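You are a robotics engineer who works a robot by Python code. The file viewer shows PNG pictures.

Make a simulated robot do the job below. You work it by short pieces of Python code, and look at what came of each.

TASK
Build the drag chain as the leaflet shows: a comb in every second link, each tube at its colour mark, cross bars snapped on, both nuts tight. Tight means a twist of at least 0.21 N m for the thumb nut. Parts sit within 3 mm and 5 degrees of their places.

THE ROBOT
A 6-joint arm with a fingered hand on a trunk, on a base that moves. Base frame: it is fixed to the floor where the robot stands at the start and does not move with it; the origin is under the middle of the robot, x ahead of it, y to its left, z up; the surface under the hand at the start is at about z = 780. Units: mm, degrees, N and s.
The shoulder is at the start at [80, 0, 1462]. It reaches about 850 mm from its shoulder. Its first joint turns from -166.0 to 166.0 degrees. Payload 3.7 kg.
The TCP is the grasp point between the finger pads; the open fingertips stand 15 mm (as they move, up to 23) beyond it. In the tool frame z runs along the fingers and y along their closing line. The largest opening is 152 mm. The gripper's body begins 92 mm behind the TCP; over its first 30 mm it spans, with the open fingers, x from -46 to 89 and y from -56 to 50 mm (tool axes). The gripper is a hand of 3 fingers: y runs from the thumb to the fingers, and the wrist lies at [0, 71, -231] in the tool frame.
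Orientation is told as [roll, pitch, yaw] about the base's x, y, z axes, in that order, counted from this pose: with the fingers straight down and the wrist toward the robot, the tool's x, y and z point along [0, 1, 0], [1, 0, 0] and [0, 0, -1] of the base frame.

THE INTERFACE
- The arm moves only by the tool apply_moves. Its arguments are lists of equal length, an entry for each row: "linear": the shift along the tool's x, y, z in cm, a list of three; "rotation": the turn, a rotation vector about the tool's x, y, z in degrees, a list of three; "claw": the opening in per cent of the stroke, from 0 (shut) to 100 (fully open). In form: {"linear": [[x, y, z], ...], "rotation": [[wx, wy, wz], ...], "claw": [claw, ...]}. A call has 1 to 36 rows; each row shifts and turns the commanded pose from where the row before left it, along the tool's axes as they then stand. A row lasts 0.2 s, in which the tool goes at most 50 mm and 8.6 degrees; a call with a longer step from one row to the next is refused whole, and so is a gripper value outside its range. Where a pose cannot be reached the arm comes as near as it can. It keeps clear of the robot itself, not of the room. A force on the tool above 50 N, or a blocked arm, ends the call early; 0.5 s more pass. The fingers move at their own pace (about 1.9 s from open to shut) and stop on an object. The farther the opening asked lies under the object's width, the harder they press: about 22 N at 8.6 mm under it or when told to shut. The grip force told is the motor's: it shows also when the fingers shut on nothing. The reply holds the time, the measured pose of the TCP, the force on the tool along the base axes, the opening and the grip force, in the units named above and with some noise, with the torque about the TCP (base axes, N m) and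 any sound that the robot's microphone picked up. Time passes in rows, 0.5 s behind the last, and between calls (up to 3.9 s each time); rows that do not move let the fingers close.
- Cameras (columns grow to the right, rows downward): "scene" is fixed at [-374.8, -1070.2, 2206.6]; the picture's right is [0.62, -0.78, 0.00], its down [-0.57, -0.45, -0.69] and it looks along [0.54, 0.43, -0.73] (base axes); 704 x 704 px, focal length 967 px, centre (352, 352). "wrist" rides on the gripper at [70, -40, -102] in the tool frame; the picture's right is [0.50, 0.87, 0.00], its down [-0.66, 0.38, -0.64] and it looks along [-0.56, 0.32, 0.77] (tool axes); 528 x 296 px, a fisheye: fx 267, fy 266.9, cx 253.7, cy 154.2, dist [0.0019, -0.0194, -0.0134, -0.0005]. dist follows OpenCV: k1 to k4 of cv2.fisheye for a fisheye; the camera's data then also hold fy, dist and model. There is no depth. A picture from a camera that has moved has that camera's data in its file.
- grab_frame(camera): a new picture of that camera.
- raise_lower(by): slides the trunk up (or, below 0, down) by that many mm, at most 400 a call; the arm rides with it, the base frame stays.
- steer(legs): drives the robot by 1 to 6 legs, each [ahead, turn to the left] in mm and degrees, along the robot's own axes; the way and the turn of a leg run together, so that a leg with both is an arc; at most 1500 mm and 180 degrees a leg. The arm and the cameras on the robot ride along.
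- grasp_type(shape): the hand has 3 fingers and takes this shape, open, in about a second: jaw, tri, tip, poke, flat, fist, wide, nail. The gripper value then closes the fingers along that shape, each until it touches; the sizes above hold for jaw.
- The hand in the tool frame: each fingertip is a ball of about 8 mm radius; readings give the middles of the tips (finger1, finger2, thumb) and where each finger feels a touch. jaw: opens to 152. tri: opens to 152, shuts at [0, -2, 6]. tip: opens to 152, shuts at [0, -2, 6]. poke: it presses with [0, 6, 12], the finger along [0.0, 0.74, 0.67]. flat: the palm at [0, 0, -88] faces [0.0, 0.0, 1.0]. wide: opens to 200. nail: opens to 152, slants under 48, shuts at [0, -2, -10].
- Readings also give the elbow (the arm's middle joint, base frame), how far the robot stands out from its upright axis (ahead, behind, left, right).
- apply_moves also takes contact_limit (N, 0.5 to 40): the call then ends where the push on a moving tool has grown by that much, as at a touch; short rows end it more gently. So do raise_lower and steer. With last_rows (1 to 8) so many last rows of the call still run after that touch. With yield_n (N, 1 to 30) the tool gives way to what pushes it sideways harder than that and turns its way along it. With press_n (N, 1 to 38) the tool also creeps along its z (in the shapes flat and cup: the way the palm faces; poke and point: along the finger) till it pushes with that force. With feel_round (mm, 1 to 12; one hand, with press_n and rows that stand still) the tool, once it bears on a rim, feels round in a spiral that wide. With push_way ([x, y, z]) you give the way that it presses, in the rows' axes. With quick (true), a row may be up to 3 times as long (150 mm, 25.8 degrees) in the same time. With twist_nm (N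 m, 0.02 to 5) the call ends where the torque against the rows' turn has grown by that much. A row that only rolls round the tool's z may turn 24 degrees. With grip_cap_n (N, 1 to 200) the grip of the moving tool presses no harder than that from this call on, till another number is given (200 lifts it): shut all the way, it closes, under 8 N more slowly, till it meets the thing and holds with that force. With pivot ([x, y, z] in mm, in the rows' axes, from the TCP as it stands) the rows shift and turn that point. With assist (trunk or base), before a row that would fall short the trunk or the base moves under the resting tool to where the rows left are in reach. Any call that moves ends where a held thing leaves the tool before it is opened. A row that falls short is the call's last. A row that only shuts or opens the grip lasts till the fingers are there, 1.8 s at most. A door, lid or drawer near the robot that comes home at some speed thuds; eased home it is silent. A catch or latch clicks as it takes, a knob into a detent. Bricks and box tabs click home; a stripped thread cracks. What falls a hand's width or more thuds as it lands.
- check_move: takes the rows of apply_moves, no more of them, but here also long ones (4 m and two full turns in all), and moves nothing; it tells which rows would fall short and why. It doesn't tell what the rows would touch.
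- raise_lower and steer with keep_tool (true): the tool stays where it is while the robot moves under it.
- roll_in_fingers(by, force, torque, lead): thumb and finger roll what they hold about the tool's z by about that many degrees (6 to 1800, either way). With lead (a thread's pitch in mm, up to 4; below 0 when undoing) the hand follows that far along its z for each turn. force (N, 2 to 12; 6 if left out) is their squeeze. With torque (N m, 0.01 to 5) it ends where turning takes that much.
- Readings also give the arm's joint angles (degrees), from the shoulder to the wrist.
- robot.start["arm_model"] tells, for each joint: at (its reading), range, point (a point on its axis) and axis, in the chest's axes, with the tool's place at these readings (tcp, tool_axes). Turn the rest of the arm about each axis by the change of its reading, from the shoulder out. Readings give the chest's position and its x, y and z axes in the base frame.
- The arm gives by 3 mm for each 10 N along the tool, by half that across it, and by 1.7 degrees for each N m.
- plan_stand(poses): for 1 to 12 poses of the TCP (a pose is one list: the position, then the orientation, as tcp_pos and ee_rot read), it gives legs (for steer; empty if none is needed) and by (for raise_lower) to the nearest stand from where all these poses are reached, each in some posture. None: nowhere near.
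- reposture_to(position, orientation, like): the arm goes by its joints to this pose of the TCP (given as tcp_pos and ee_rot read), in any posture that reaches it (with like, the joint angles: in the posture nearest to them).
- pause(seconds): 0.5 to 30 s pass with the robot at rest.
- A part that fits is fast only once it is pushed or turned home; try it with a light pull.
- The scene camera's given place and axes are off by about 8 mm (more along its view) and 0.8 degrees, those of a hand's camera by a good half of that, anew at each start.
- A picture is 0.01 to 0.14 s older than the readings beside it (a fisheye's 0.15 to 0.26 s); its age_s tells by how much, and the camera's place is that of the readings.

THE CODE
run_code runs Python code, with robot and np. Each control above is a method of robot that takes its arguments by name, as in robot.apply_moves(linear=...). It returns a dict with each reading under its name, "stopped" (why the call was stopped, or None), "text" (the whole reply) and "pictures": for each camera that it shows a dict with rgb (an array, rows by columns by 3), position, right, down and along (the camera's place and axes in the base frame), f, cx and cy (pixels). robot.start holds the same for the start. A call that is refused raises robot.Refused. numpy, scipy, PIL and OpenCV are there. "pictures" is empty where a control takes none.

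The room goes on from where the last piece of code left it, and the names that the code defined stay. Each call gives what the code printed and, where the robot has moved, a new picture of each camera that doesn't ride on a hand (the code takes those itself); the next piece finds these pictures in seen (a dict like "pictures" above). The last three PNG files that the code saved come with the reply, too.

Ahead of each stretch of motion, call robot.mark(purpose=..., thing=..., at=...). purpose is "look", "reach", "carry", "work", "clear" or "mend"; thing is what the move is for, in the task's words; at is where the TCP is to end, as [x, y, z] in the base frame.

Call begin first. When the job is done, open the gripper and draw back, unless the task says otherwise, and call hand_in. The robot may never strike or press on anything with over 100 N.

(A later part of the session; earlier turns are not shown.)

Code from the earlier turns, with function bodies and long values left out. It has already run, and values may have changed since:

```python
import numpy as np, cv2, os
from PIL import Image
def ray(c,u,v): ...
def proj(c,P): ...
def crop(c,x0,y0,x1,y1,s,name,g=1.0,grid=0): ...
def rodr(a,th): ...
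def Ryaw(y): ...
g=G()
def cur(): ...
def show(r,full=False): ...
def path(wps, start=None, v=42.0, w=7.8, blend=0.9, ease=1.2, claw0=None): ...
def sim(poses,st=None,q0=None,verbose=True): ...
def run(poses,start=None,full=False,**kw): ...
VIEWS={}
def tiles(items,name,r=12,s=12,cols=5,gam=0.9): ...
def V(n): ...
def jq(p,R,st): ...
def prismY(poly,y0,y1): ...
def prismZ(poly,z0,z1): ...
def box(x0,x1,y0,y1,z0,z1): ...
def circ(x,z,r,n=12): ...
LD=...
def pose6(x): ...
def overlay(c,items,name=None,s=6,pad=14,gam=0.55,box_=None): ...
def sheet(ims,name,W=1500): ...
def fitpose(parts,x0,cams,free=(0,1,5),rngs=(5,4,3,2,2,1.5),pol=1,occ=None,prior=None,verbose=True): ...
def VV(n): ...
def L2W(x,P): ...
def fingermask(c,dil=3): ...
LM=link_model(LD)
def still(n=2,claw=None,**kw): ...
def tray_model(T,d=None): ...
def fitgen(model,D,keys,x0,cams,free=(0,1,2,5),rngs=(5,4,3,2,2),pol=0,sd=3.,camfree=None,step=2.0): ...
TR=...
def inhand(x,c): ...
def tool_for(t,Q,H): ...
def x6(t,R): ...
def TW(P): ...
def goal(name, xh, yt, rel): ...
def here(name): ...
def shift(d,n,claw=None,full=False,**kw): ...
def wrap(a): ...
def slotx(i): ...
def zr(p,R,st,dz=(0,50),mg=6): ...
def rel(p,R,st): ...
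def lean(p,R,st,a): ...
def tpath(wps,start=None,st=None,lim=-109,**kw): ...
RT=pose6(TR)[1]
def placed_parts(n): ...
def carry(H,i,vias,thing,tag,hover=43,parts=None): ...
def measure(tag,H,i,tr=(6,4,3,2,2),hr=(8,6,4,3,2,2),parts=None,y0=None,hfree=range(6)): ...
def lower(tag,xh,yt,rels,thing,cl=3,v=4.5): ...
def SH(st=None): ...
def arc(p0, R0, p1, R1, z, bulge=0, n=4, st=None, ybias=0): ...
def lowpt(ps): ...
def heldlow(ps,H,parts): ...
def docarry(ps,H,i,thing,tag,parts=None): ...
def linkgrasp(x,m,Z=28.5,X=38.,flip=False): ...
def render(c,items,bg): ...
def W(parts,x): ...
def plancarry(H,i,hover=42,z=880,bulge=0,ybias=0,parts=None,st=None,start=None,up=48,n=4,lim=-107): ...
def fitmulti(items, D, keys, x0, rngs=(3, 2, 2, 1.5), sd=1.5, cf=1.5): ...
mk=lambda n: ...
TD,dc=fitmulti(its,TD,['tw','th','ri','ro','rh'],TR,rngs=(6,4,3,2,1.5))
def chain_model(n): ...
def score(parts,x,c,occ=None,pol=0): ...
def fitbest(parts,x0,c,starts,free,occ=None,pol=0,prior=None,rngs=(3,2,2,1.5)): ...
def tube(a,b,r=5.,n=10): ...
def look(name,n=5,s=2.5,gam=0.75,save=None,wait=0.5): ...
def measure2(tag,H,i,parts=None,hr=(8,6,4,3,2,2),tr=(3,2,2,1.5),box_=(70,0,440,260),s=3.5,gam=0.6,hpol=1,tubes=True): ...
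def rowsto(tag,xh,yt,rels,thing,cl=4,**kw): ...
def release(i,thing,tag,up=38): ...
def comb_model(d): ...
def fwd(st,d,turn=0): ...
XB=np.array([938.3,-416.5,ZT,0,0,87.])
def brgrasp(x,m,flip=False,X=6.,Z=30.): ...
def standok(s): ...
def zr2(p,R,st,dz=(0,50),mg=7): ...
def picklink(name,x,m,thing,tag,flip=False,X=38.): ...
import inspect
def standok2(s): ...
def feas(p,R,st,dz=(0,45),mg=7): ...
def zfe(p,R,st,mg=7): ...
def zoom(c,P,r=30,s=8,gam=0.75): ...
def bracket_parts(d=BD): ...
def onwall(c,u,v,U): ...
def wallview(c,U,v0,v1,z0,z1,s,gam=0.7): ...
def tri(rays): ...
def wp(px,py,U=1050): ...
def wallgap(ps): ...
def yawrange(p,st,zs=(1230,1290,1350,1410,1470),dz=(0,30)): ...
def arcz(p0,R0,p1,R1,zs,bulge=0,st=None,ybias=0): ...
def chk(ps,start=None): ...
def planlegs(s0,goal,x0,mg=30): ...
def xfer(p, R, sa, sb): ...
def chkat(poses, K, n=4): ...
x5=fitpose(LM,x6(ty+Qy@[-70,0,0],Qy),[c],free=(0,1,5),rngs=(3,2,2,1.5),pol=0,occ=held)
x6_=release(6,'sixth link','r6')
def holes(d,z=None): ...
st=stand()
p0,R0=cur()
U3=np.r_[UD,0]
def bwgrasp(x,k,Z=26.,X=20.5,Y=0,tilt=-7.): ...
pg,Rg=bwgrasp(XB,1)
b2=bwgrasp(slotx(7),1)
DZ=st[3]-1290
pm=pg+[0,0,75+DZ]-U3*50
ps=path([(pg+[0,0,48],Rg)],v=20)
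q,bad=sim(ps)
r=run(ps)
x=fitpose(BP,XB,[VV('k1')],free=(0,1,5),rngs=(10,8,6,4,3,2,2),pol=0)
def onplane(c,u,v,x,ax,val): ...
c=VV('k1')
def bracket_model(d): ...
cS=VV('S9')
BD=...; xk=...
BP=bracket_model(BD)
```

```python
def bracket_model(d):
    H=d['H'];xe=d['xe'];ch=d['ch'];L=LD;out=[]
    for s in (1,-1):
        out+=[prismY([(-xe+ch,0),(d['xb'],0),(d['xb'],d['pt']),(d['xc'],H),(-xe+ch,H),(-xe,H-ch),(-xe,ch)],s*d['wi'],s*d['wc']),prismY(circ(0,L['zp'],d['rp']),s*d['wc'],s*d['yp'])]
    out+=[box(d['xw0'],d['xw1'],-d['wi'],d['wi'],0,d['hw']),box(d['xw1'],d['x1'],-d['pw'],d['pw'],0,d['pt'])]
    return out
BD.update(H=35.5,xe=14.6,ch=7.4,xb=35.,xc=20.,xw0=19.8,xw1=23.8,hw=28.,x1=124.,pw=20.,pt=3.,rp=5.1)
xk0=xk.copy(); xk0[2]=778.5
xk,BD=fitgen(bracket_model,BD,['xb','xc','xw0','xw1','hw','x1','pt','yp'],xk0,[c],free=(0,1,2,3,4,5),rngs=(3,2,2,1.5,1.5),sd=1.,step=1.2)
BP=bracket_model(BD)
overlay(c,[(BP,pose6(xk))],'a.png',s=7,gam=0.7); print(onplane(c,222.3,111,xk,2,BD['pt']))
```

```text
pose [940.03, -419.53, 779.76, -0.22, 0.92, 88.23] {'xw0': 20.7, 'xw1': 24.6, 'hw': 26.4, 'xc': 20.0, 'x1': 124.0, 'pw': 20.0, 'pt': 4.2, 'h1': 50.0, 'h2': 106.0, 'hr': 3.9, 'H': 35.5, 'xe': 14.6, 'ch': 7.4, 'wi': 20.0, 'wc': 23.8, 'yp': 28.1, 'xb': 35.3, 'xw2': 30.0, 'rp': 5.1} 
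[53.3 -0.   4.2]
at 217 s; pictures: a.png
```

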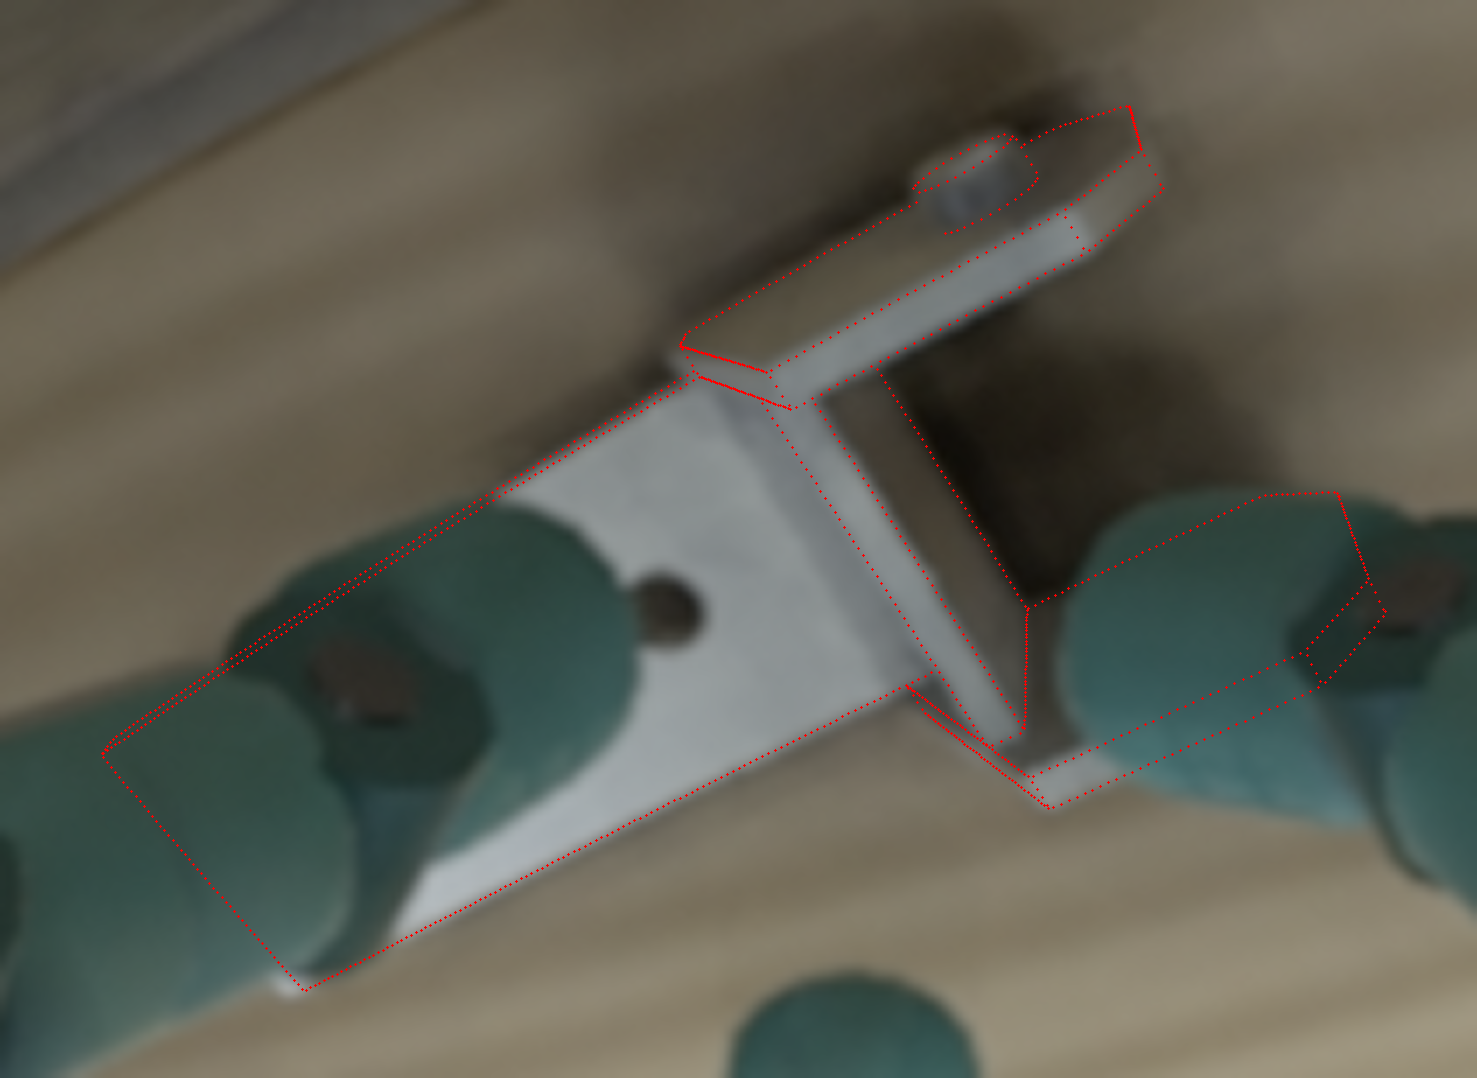

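```python
xS=fitpose(BP,xk0,[cS],free=(0,1,5),pol=0,rngs=(3,2,2,1.5))
for nm,u,v,ax,val in [('h1',466.5,314.1,2,3),('h2',445.4,302,2,3),('pin',479.5,328.5,1,28)]: print(nm,onplane(cS,u,v,xS,ax,val).round(1))
print(TD)
its=[]
for k in ['r6','p6d','p6b','p5a','start']:
    for X in (470,526):
        uv=np.ravel(proj(VV(k),TW([X,0,12])))
        if 5<uv[0]<523 and 5<uv[1]<290: its.append((VV(k),uv[0],uv[1],k+' %d'%X))
tiles(its,'a.png',r=22,s=8,cols=4,gam=1.6)
tiles([(VV('k1'),265,50,'pin'),(VV('k1'),222,111,'hole')],'b.png',r=20,s=14,cols=2,gam=0.6)
```

```text
fit [938.63, -418.85, 778.5, 0.0, 0.0, 87.25] n 187 med 0.19 in 0.87
h1 [53.8 -2.1  3. ]
h2 [109.8  -1.6   3. ]
pin [-0.1 28.  18.6]
{'x0': np.float64(-81.8682356081922), 'xw': np.float64(-54.15604482868517), 't0': np.float64(-81.91680894309556), 't1': np.float64(557.7738871766617), 'tw': 47.4, 'th': 0.05, 'r0': -20, 'r1': np.float64(438.303260776629), 'ri': 30.2, 'ro': 32.7, 'rh': 9.5, 's1': np.float64(470.0350975224856), 's2': np.float64(525.9935288955229), 'sh': np.float64(18.311819980450018), 'sr': 3.0, 'fx0': -44.0, 'fx1': -22.0, 'fy': 6.0, 'fz': 22.0, 'ff': 7.0}
at 217 s; pictures: a.png, b.png
```

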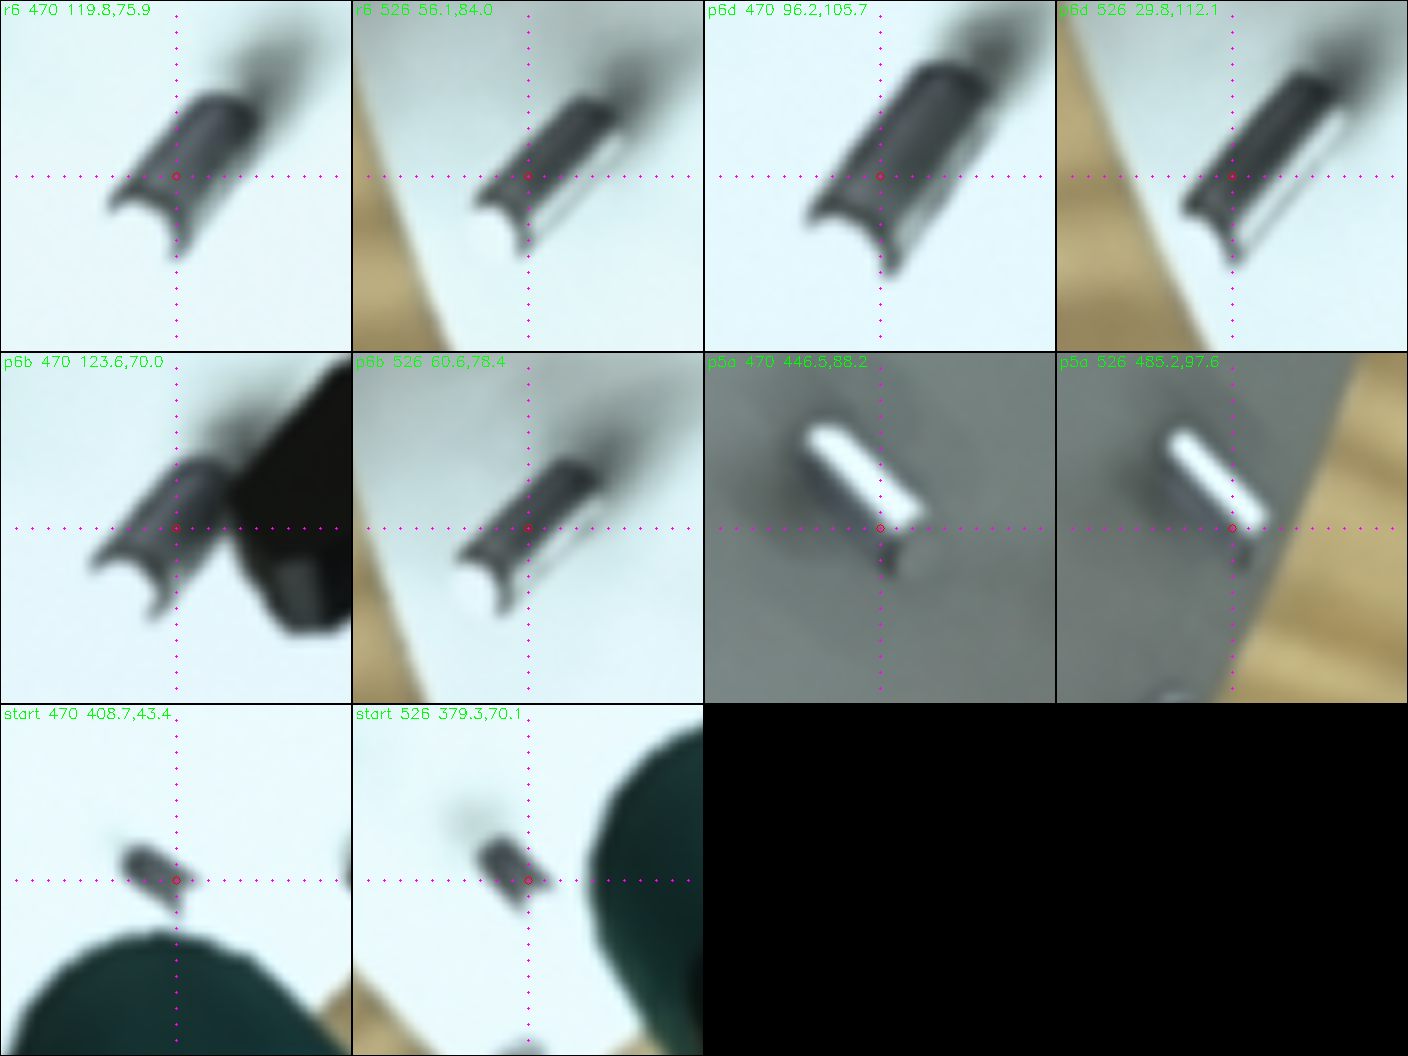

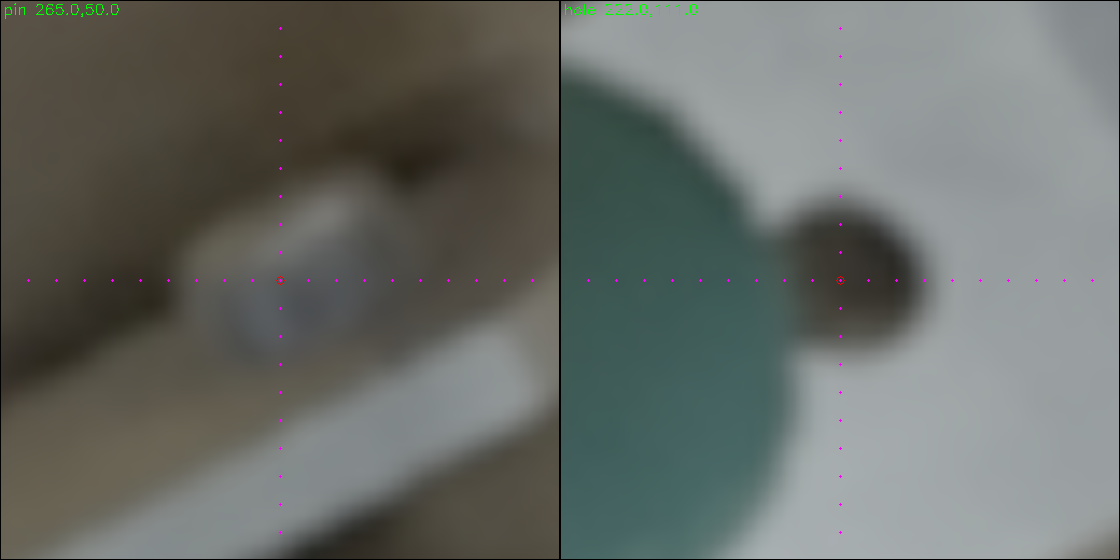

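```python
STUD=[prismZ(circ(0,0,3.,20) if 'n' in inspect.signature(circ).parameters else circ(0,0,3.),0,18.3)]
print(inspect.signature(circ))
ims=[]
for k in ['r6','p6d']:
    cc=VV(k); xl=fitpose(LM,x6_,[cc],free=(0,1,2,5),rngs=(4,3,2,2,1.5),pol=0); tl,Ql=pose6(xl)
    for X in (120,176):
        xs=x6(tl+Ql@[X,0,0],Ql)
        xs=fitpose(STUD,xs,[cc],free=(0,1),rngs=(4,3,2,2,1.5),pol=1); print(k,'stud rel. to slot of link 6',(Ql.T@(xs[:3]-tl)-[70,0,0]).round(2),'in tray frame',(RT.T@(xs[:3]-TR[:3])).round(1))
        ims.append(overlay(cc,[(STUD,pose6(xs))],None,s=10,gam=1.5,pad=6))
sheet(ims,'a.png',W=1700)
overlay(VV('r6'),[(LM,pose6(fitpose(LM,x6_,[VV('r6')],free=(0,1,2,5),rngs=(3,2,2,1.5),pol=0)))],'b.png',s=8,gam=0.7,box_=(145,10,360,90))
```

```text
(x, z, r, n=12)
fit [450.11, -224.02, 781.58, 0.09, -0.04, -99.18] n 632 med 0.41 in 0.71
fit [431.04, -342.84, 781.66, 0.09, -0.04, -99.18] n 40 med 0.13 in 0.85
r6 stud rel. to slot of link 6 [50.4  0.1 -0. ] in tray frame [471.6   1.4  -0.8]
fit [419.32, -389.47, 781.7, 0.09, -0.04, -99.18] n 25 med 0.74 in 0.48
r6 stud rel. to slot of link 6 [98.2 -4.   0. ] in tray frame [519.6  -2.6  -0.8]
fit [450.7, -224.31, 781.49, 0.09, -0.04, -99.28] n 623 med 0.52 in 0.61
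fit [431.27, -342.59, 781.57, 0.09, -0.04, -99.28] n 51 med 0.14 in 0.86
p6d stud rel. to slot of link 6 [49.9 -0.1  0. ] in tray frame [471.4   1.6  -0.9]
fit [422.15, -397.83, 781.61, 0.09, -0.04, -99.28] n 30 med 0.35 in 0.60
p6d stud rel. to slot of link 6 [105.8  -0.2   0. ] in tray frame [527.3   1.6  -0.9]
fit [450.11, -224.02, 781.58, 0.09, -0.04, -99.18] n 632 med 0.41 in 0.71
at 217 s; pictures: a.png, b.png
```

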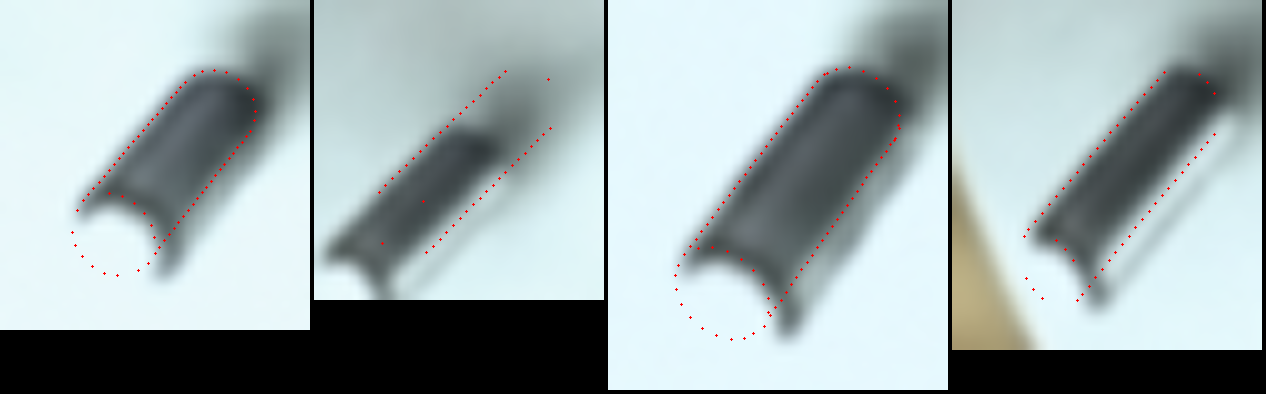

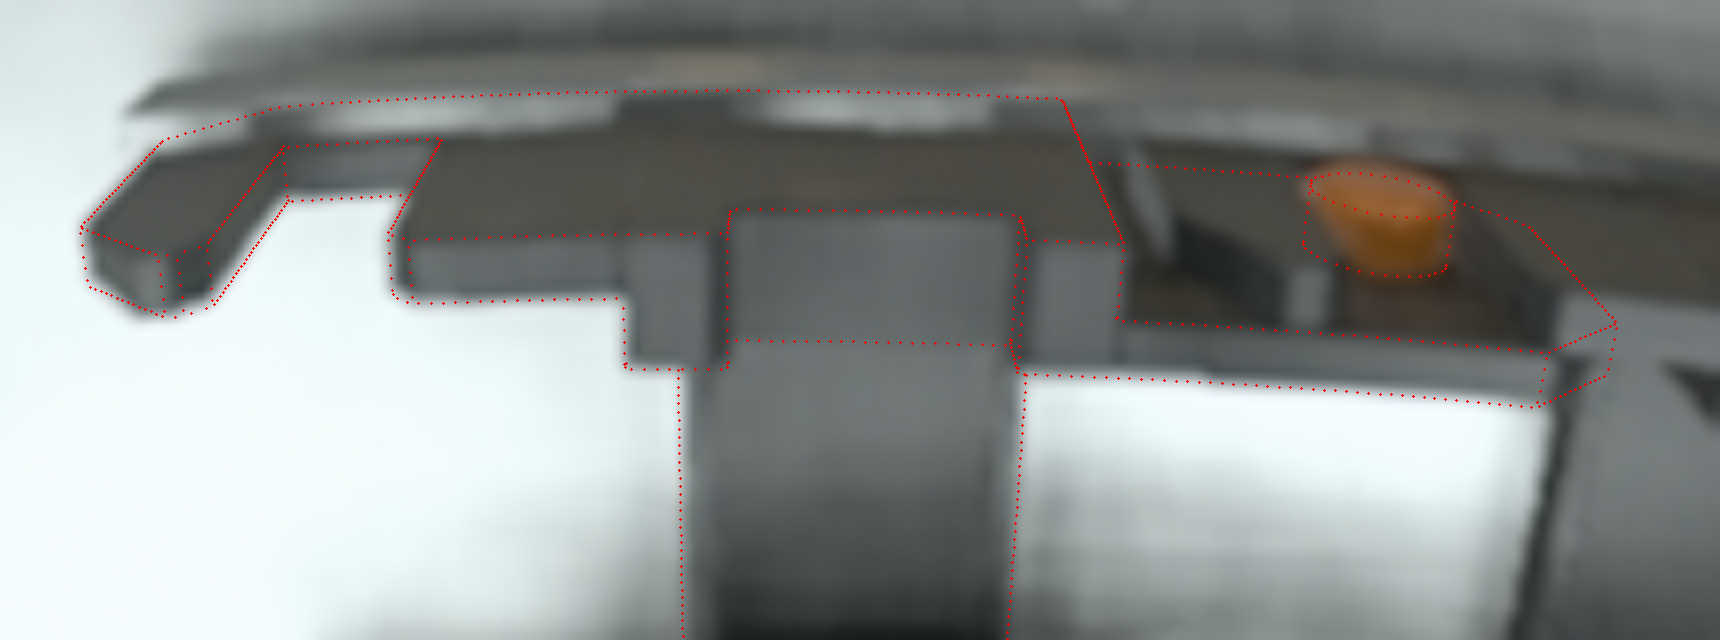

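```python
xk0=xk.copy(); xk0[3:5]=0
xk2,BD2=fitgen(bracket_model,BD,['xb','xc','xw0','xw1','hw','x1','pt','yp','xe','H','ch'],xk0,[c],free=(0,1,2,5),rngs=(3,2,2,1.5,1.5),sd=1.,step=1.2)
print('hole',onplane(c,222.3,110.8,xk2,1,0.),'pin',onplane(c,265,46.3,xk2,1,-28.),'end corner',onplane(c,168.5,164.5,xk2,1,20.))
im1=overlay(c,[(bracket_model(BD2),pose6(xk2))],None,s=14,gam=0.6,box_=(212,30,302,125))
Image.fromarray(im1).save('a.png')
cc=VV('r6'); xl=fitpose(LM,x6_,[cc],free=(0,1,2,5),rngs=(3,2,2,1.5),pol=0); tl,Ql=pose6(xl); prev=W(LM,xl)
for i in (5,4,3):
    xi=fitpose(LM,x6(tl+Ql@[-70*(6-i),0,0],Ql),[cc],free=(0,1),rngs=(3,2,2,1.5),pol=0,occ=prev,verbose=False); print(i,(Ql.T@(xi[:3]-tl)).round(2)); prev=prev+W(LM,xi)
cc=VV('r5'); xl=fitpose(LM,x5,[cc],free=(0,1,2,5),rngs=(4,3,2,2,1.5),pol=0); tl,Ql=pose6(xl); prev=W(LM,xl)
for i in (4,3,2):
    xi=fitpose(LM,x6(tl+Ql@[-70*(5-i),0,0],Ql),[cc],free=(0,1),rngs=(3,2,2,1.5),pol=0,occ=prev,verbose=False); print(i,(Ql.T@(xi[:3]-tl)).round(2)); prev=prev+W(LM,xi)
```

```text
pose [939.75, -419.01, 778.76, 0.0, 0.0, 88.05] {'xw0': 20.4, 'xw1': 24.4, 'hw': 27.4, 'xc': 20.2, 'x1': 125.0, 'pw': 20.0, 'pt': 3.9, 'h1': 50.0, 'h2': 106.0, 'hr': 3.9, 'H': 35.7, 'xe': 14.8, 'ch': 7.1, 'wi': 20.0, 'wc': 23.8, 'yp': 28.3, 'xb': 35.2, 'xw2': 30.0, 'rp': 5.1} 
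hole [53.1  0.   3.5] pin [  0.1 -28.   15.6] end corner [128.1  20.   -0.5]
fit [450.11, -224.02, 781.58, 0.09, -0.04, -99.18] n 632 med 0.41 in 0.71
5 [-70.5   0.6  -0. ]
4 [-140.9    1.2   -0. ]
3 [-211.5    1.6   -0. ]
fit [462.61, -156.15, 782.04, 0.0, 0.0, -99.43] n 595 med 0.33 in 0.79
4 [-70.5  -0.6   0. ]
3 [-141.    -0.6    0. ]
2 [-211.4   -0.6    0. ]
at 217 s; pictures: a.png
```

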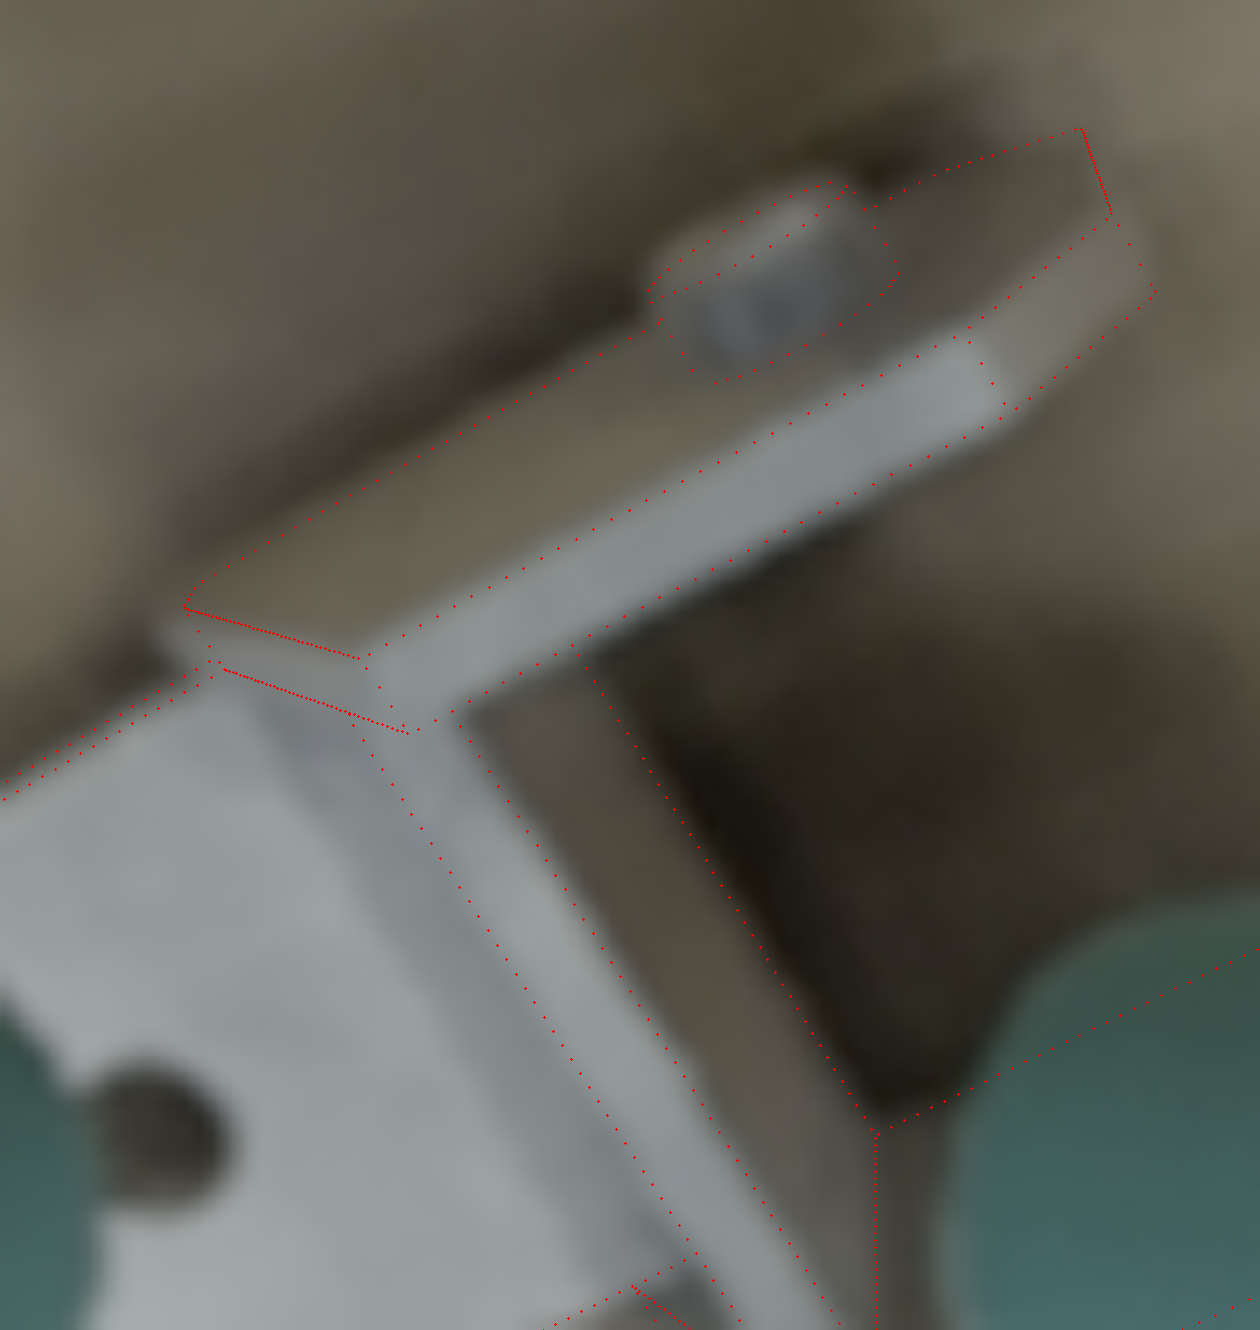

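```python
BD=BD2; BD.update(x1=127.,pt=3.6,h1=53.1,h2=109.1); BP=bracket_model(BD); xk=xk2
s0=here('k1'); pg,Rg=bwgrasp(xk,1,Z=24.5,X=27.5)
ps=path([(pg+[0,0,26],Rg,22),(pg,Rg,22)],start=s0,v=12,blend=0.6); q,bad=sim(ps); assert not bad; print(wallgap(ps))
robot.mark(purpose='reach',thing='end bracket',at=pg.round(1).tolist())
r=run(ps,start=s0,contact_limit=6); assert not r['stopped']
look('k2',wait=0); show(still(3,0)); look('k3',wait=0)
x2=fitpose(BP,xk,[VV('k2')],free=(0,1,2,5),rngs=(5,4,3,2,2),pol=0)
x3=fitpose(BP,x2,[VV('k3')],free=range(6),rngs=(8,6,4,3,2,2),pol=0)
sheet([overlay(VV('k2'),[(BP,pose6(x2))],None,s=4,gam=0.65),overlay(VV('k3'),[(BP,pose6(x3))],None,s=4,gam=0.65)],'a.png',W=1200)
```

```text
rows 6 margin 35 maxdq 3 leaflet 216 armlow 985 end [33.0, 41.0, 50.0, 43.0, -73.0, 104.0]  
20.092524821755205
STOP: None time_s 219.6 | tcp_pos [939.0, -392.2, 804.6] | ee_rot [3.4, 5.7, -151.7] | force [-0.6, 2.0, 3.1] | ft_torque [0.06, 0.05, 0.0] | opening 33.7 | grasp_force 0.1 | fingertips [[22.1, 13.0, 5.6], [-22.7, 12.8, 6.2], [-0.4, -25.5, 5.8]] | joint angles [32.7, 40.9, 0.0, 50.5, 42.8, -73.5, 104.2] | chest position [382.4, -77.9, 1289.2]
   > touch: [-, [-21.6, 11.6, 15.4], -]
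   > joints allow a turn about the tool's z of: [50.0, -30.0]
STOP: None time_s 221.1 | tcp_pos [939.1, -392.5, 804.2] | ee_rot [3.3, 5.8, -151.9] | force [0.5, 1.4, 2.4] | ft_torque [0.07, 0.04, -0.03] | opening 11.1 | grasp_force 19.1 | fingertips [[12.7, 7.9, 5.9], [-22.7, 12.8, 6.2], [0.0, -6.4, 6.3]] | joint angles [32.7, 40.9, 0.0, 50.4, 42.8, -73.4, 104.2] | chest position [382.7, -78.1, 1289.1]
   > mean force: [-0.07, 1.26, 2.47]
   > touch: [[6.9, 3.7, 5.4], [-20.6, 13.0, 15.2], [6.0, -3.5, 5.3]]
   > joints allow a turn about the tool's z of: [50.0, -30.0]
fit [940.48, -419.04, 777.4, 0.0, 0.0, 88.34] n 519 med 0.38 in 0.75
fit [940.68, -420.61, 779.59, -0.35, 1.3, 89.02] n 521 med 0.48 in 0.66
at 221 s; pictures: scene, a.png
```

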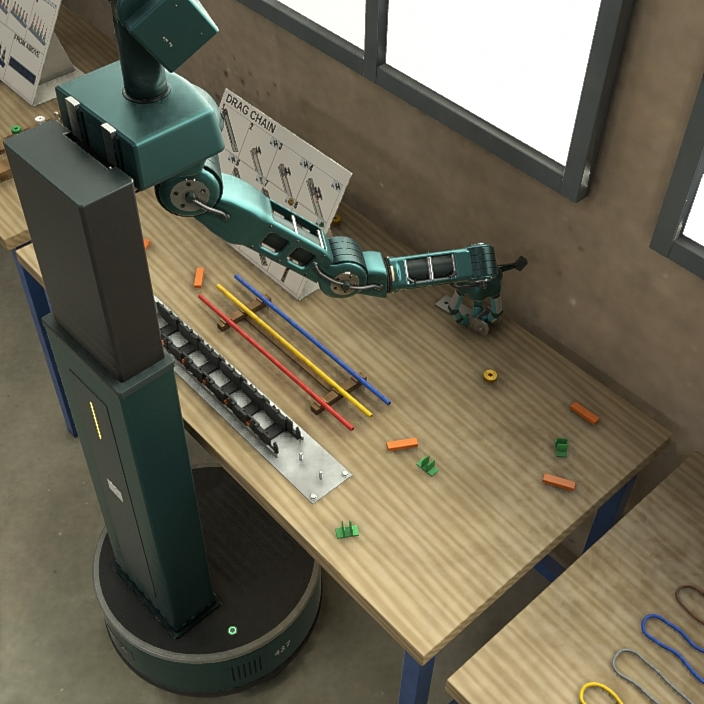

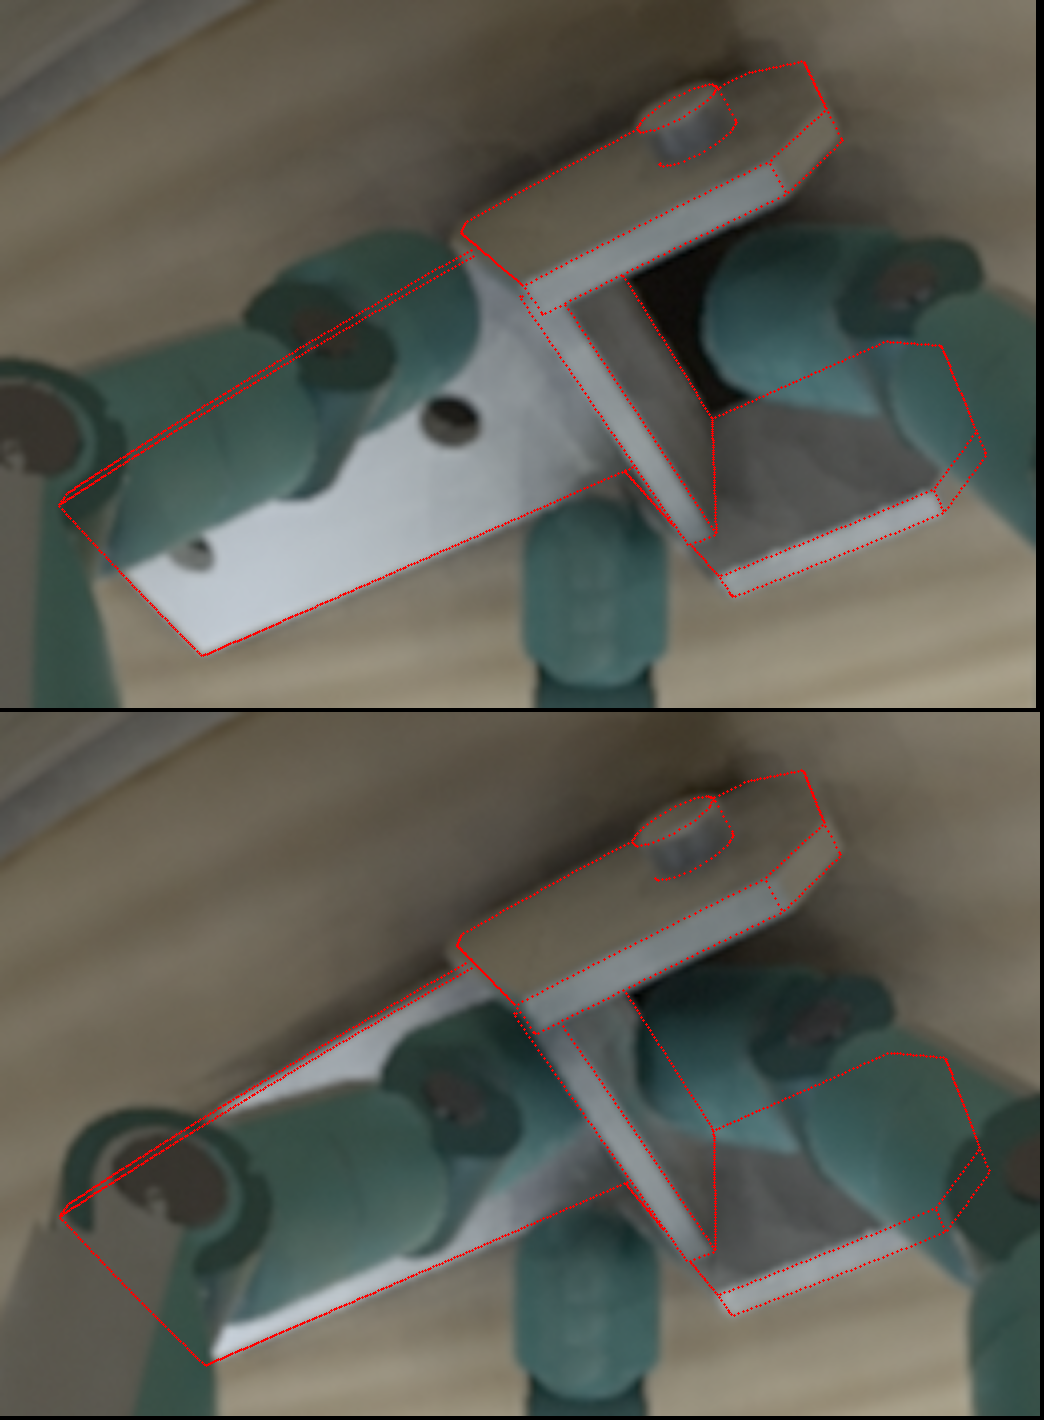

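```python
p,R=here('k3'); t,Q=pose6(x3)
for nm,v in [('f1',g.last['fingertips'][0]),('f2',g.last['fingertips'][1]),('th',g.last['fingertips'][2]),('t1',[6.9,3.7,5.4]),('t2',[-20.6,13,15.2]),('tth',[6,-3.5,5.3]),('tcp',[0,0,0])]:
    print(nm,(Q.T@(p+R@np.array(v,float)-t)).round(1))
p,R=here('k2'); t,Q=pose6(x2); print('k2 touch',(Q.T@(p+R@[-21.6,11.6,15.4]-t)).round(1), 'tcp',(Q.T@(p-t)).round(1))
crop(VV('k2'),195,60,305,180,12,'a.png',g=0.6,grid=10)
print(onplane(VV('k2'),213.5,110.3,x2,2,3.6))
```

```text
f1 [13.3  0.3 18.1]
f2 [41.9 21.5 16. ]
th [31.3 -6.1 18.8]
t1 [20.4 -0.6 18.9]
t2 [40.2 19.6  7.1]
tth [24.6 -6.4 19.7]
tcp [28.1  0.1 24.4]
k2 touch [40.4 19.3  8.5] tcp [27.4  0.5 26.3]
[ 40.7 -17.7   3.6]
at 221 s; pictures: a.png
```

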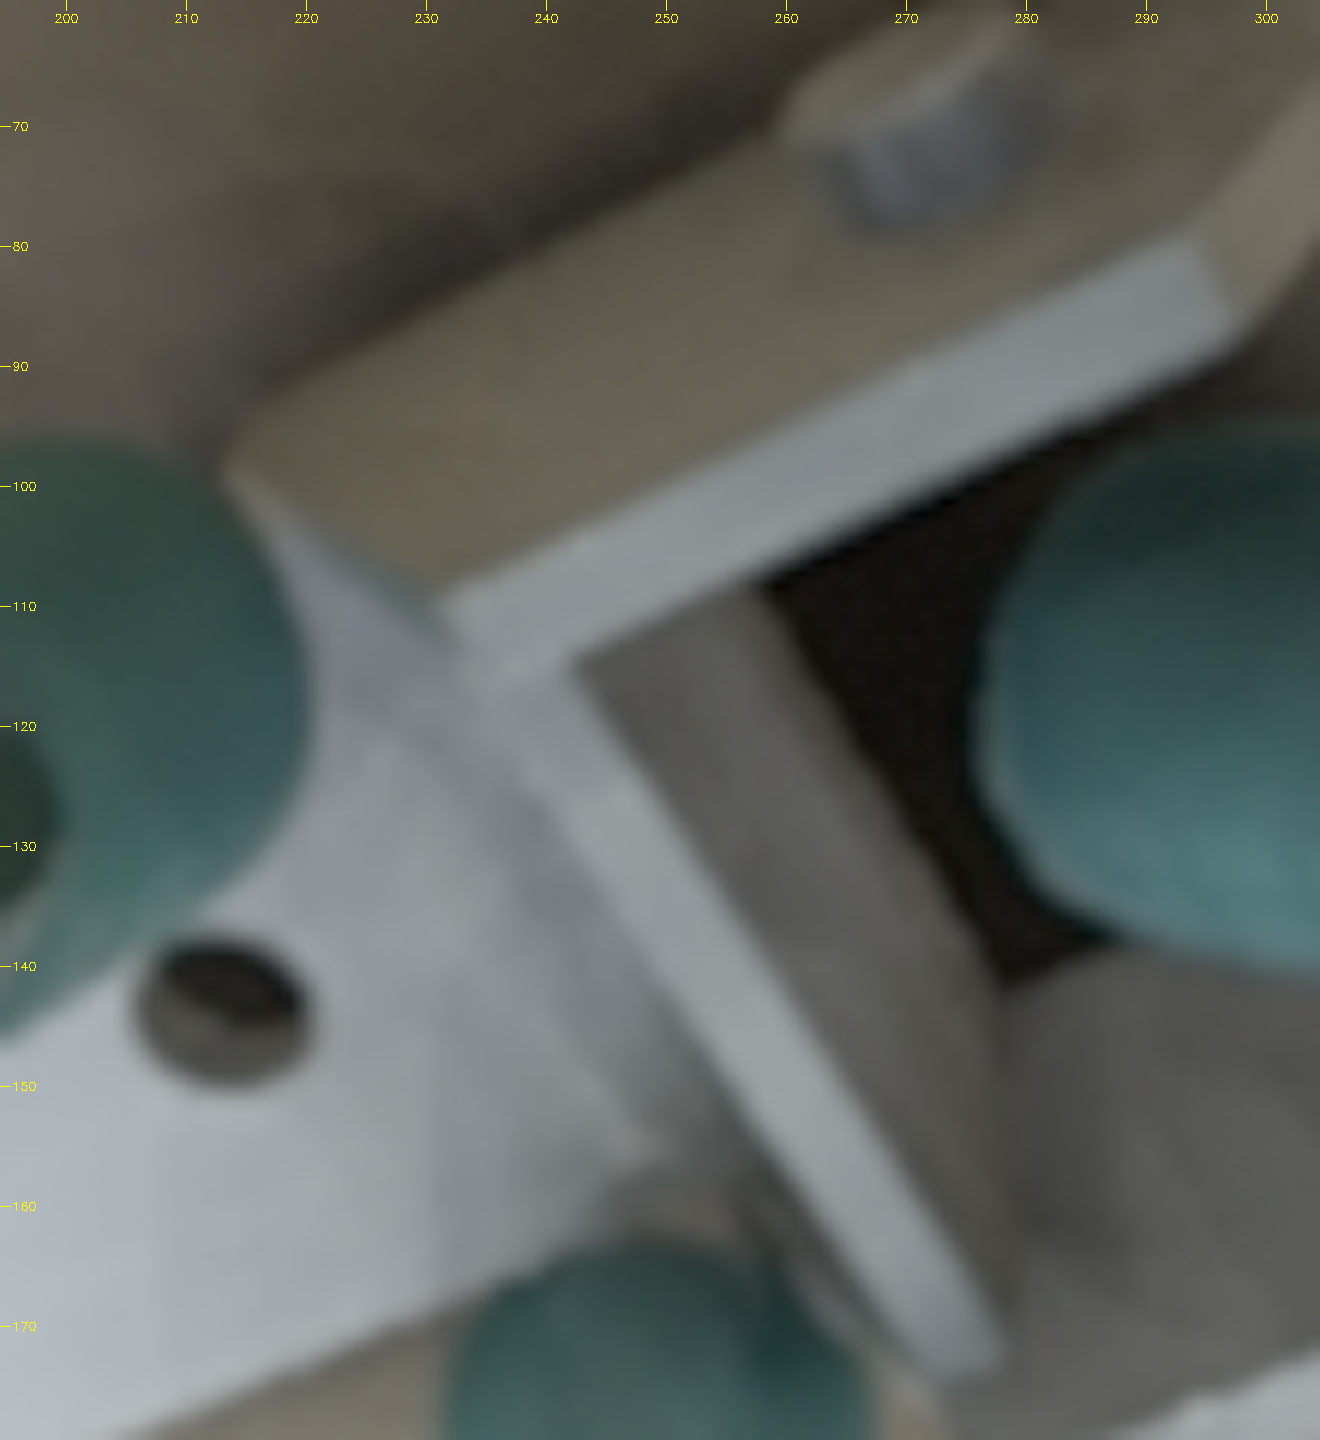

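```python
p0,R0=cur(); robot.mark(purpose='mend',thing='end bracket',at=(p0+[0,0,2.5]).round(1).tolist())
v=(R0.T@np.array([0,0,0.3])).tolist(); Z3=[0,0,0]
r=robot.apply_moves(linear=[Z3,v,Z3,Z3,Z3,Z3],rotation=[Z3]*6,claw=[17,17,17,0,0,0]); g.claw=0; show(r)
look('k4',wait=0)
x4=fitpose(BP,x3,[VV('k4')],free=range(6),rngs=(8,6,4,3,2,2),pol=0); overlay(VV('k4'),[(BP,pose6(x4))],'a.png',s=5,gam=0.65)
p,R=here('k4'); t,Q=pose6(x4); print([(Q.T@(p+R@np.array(v,float)-t)).round(1).tolist() for v in g.last['fingertips']])
```

```text
STOP: None time_s 225.6 | tcp_pos [939.9, -391.4, 806.2] | ee_rot [3.4, 5.7, -151.8] | force [-0.2, 0.3, 0.0] | ft_torque [0.02, -0.02, 0.03] | opening 0.5 | grasp_force 15.5 | fingertips [[10.8, 6.0, 5.5], [-7.5, 4.0, 5.7], [0.2, -4.8, 6.3]] | joint angles [32.7, 40.7, 0.0, 51.6, 42.6, -74.1, 104.7] | chest position [382.2, -79.7, 1289.7]
   > mean force: [-0.13, -0.24, 0.03]
   > touch: [[6.0, 4.1, 5.5], -, -]
   > joints allow a turn about the tool's z of: [50.0, -30.0]
fit [939.53, -419.22, 781.78, -0.5, -0.07, 89.07] n 430 med 0.52 in 0.63
[[14.6, -1.5, 20.3], [31.6, 5.6, 19.2], [29.1, -5.9, 19.9]]
at 226 s; pictures: scene, a.png
```

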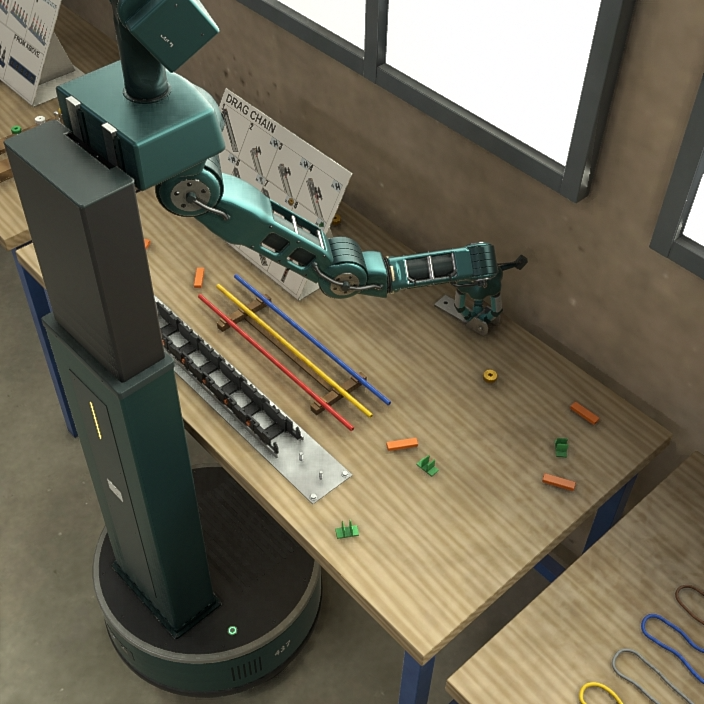

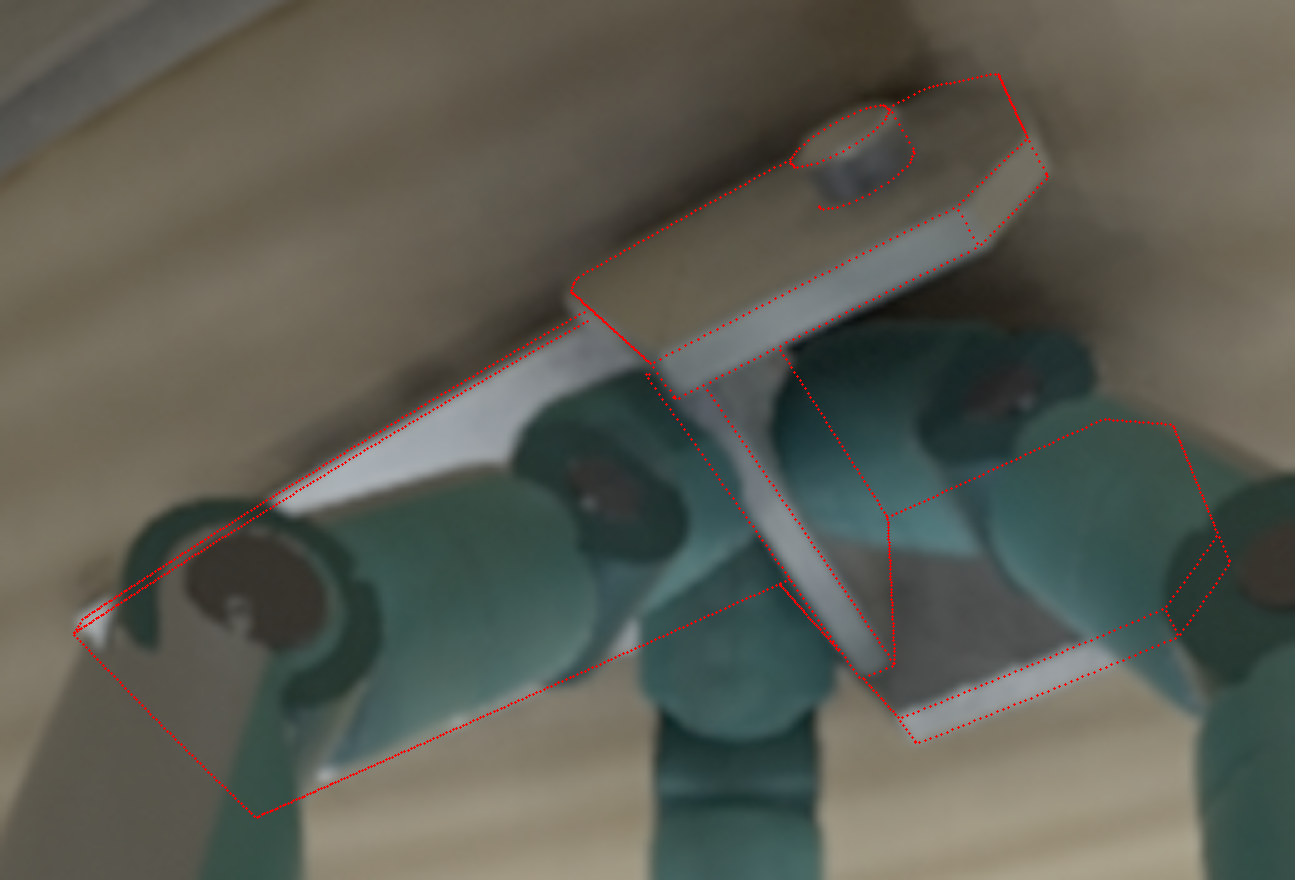

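```python
p0,R0=cur(); Hb=inhand(x4,VIEWS['k4'])
robot.mark(purpose='carry',thing='end bracket',at=tool_for(TW([420,0,0]),RT,Hb)[0].round(1).tolist())
ps=path([(p0+[0,0,22],R0),(p0+[0,0,45]-U3*55,R0)],v=20); q,bad=sim(ps); assert not bad
r=run(ps); look('k5')
p,R=here('k5'); x5b=fitpose(BP,x6(p+R@Hb[0],R@Hb[1]),[VV('k5')],free=range(6),rngs=(8,6,4,3,2,2),pol=0); overlay(VV('k5'),[(BP,pose6(x5b))],'a.png',s=5,gam=0.65)
Hb=inhand(x5b,VIEWS['k5']); print(Hb[0])
```

```text
rows 6 margin 26 maxdq 6 leaflet 216 armlow 949 end [36.0, 32.0, 78.0, 42.0, -89.0, 114.0]  
STOP: None time_s 227.2 | tcp_pos [886.2, -382.9, 851.2] | ee_rot [3.5, 5.7, -151.8] | force [-0.4, -0.3, -2.9] | ft_torque [-0.05, 0.01, -0.03] | opening 0.0 | grasp_force 21.7 | fingertips [[9.9, 5.6, 4.4], [-6.3, 4.0, 5.9], [0.2, -4.8, 6.3]] | joint angles [36.2, 31.5, 0.0, 78.8, 41.8, -89.6, 114.3] | chest position [382.4, -79.8, 1289.7]
   > touch: [[7.4, 2.7, 6.6], -, -]
   > joints allow a turn about the tool's z of: [50.0, -50.0]
fit [880.42, -410.45, 829.58, 8.01, 11.86, 82.62] n 390 med 0.49 in 0.58
[19.7 20.6 21. ]
at 228 s; pictures: scene, a.png
```

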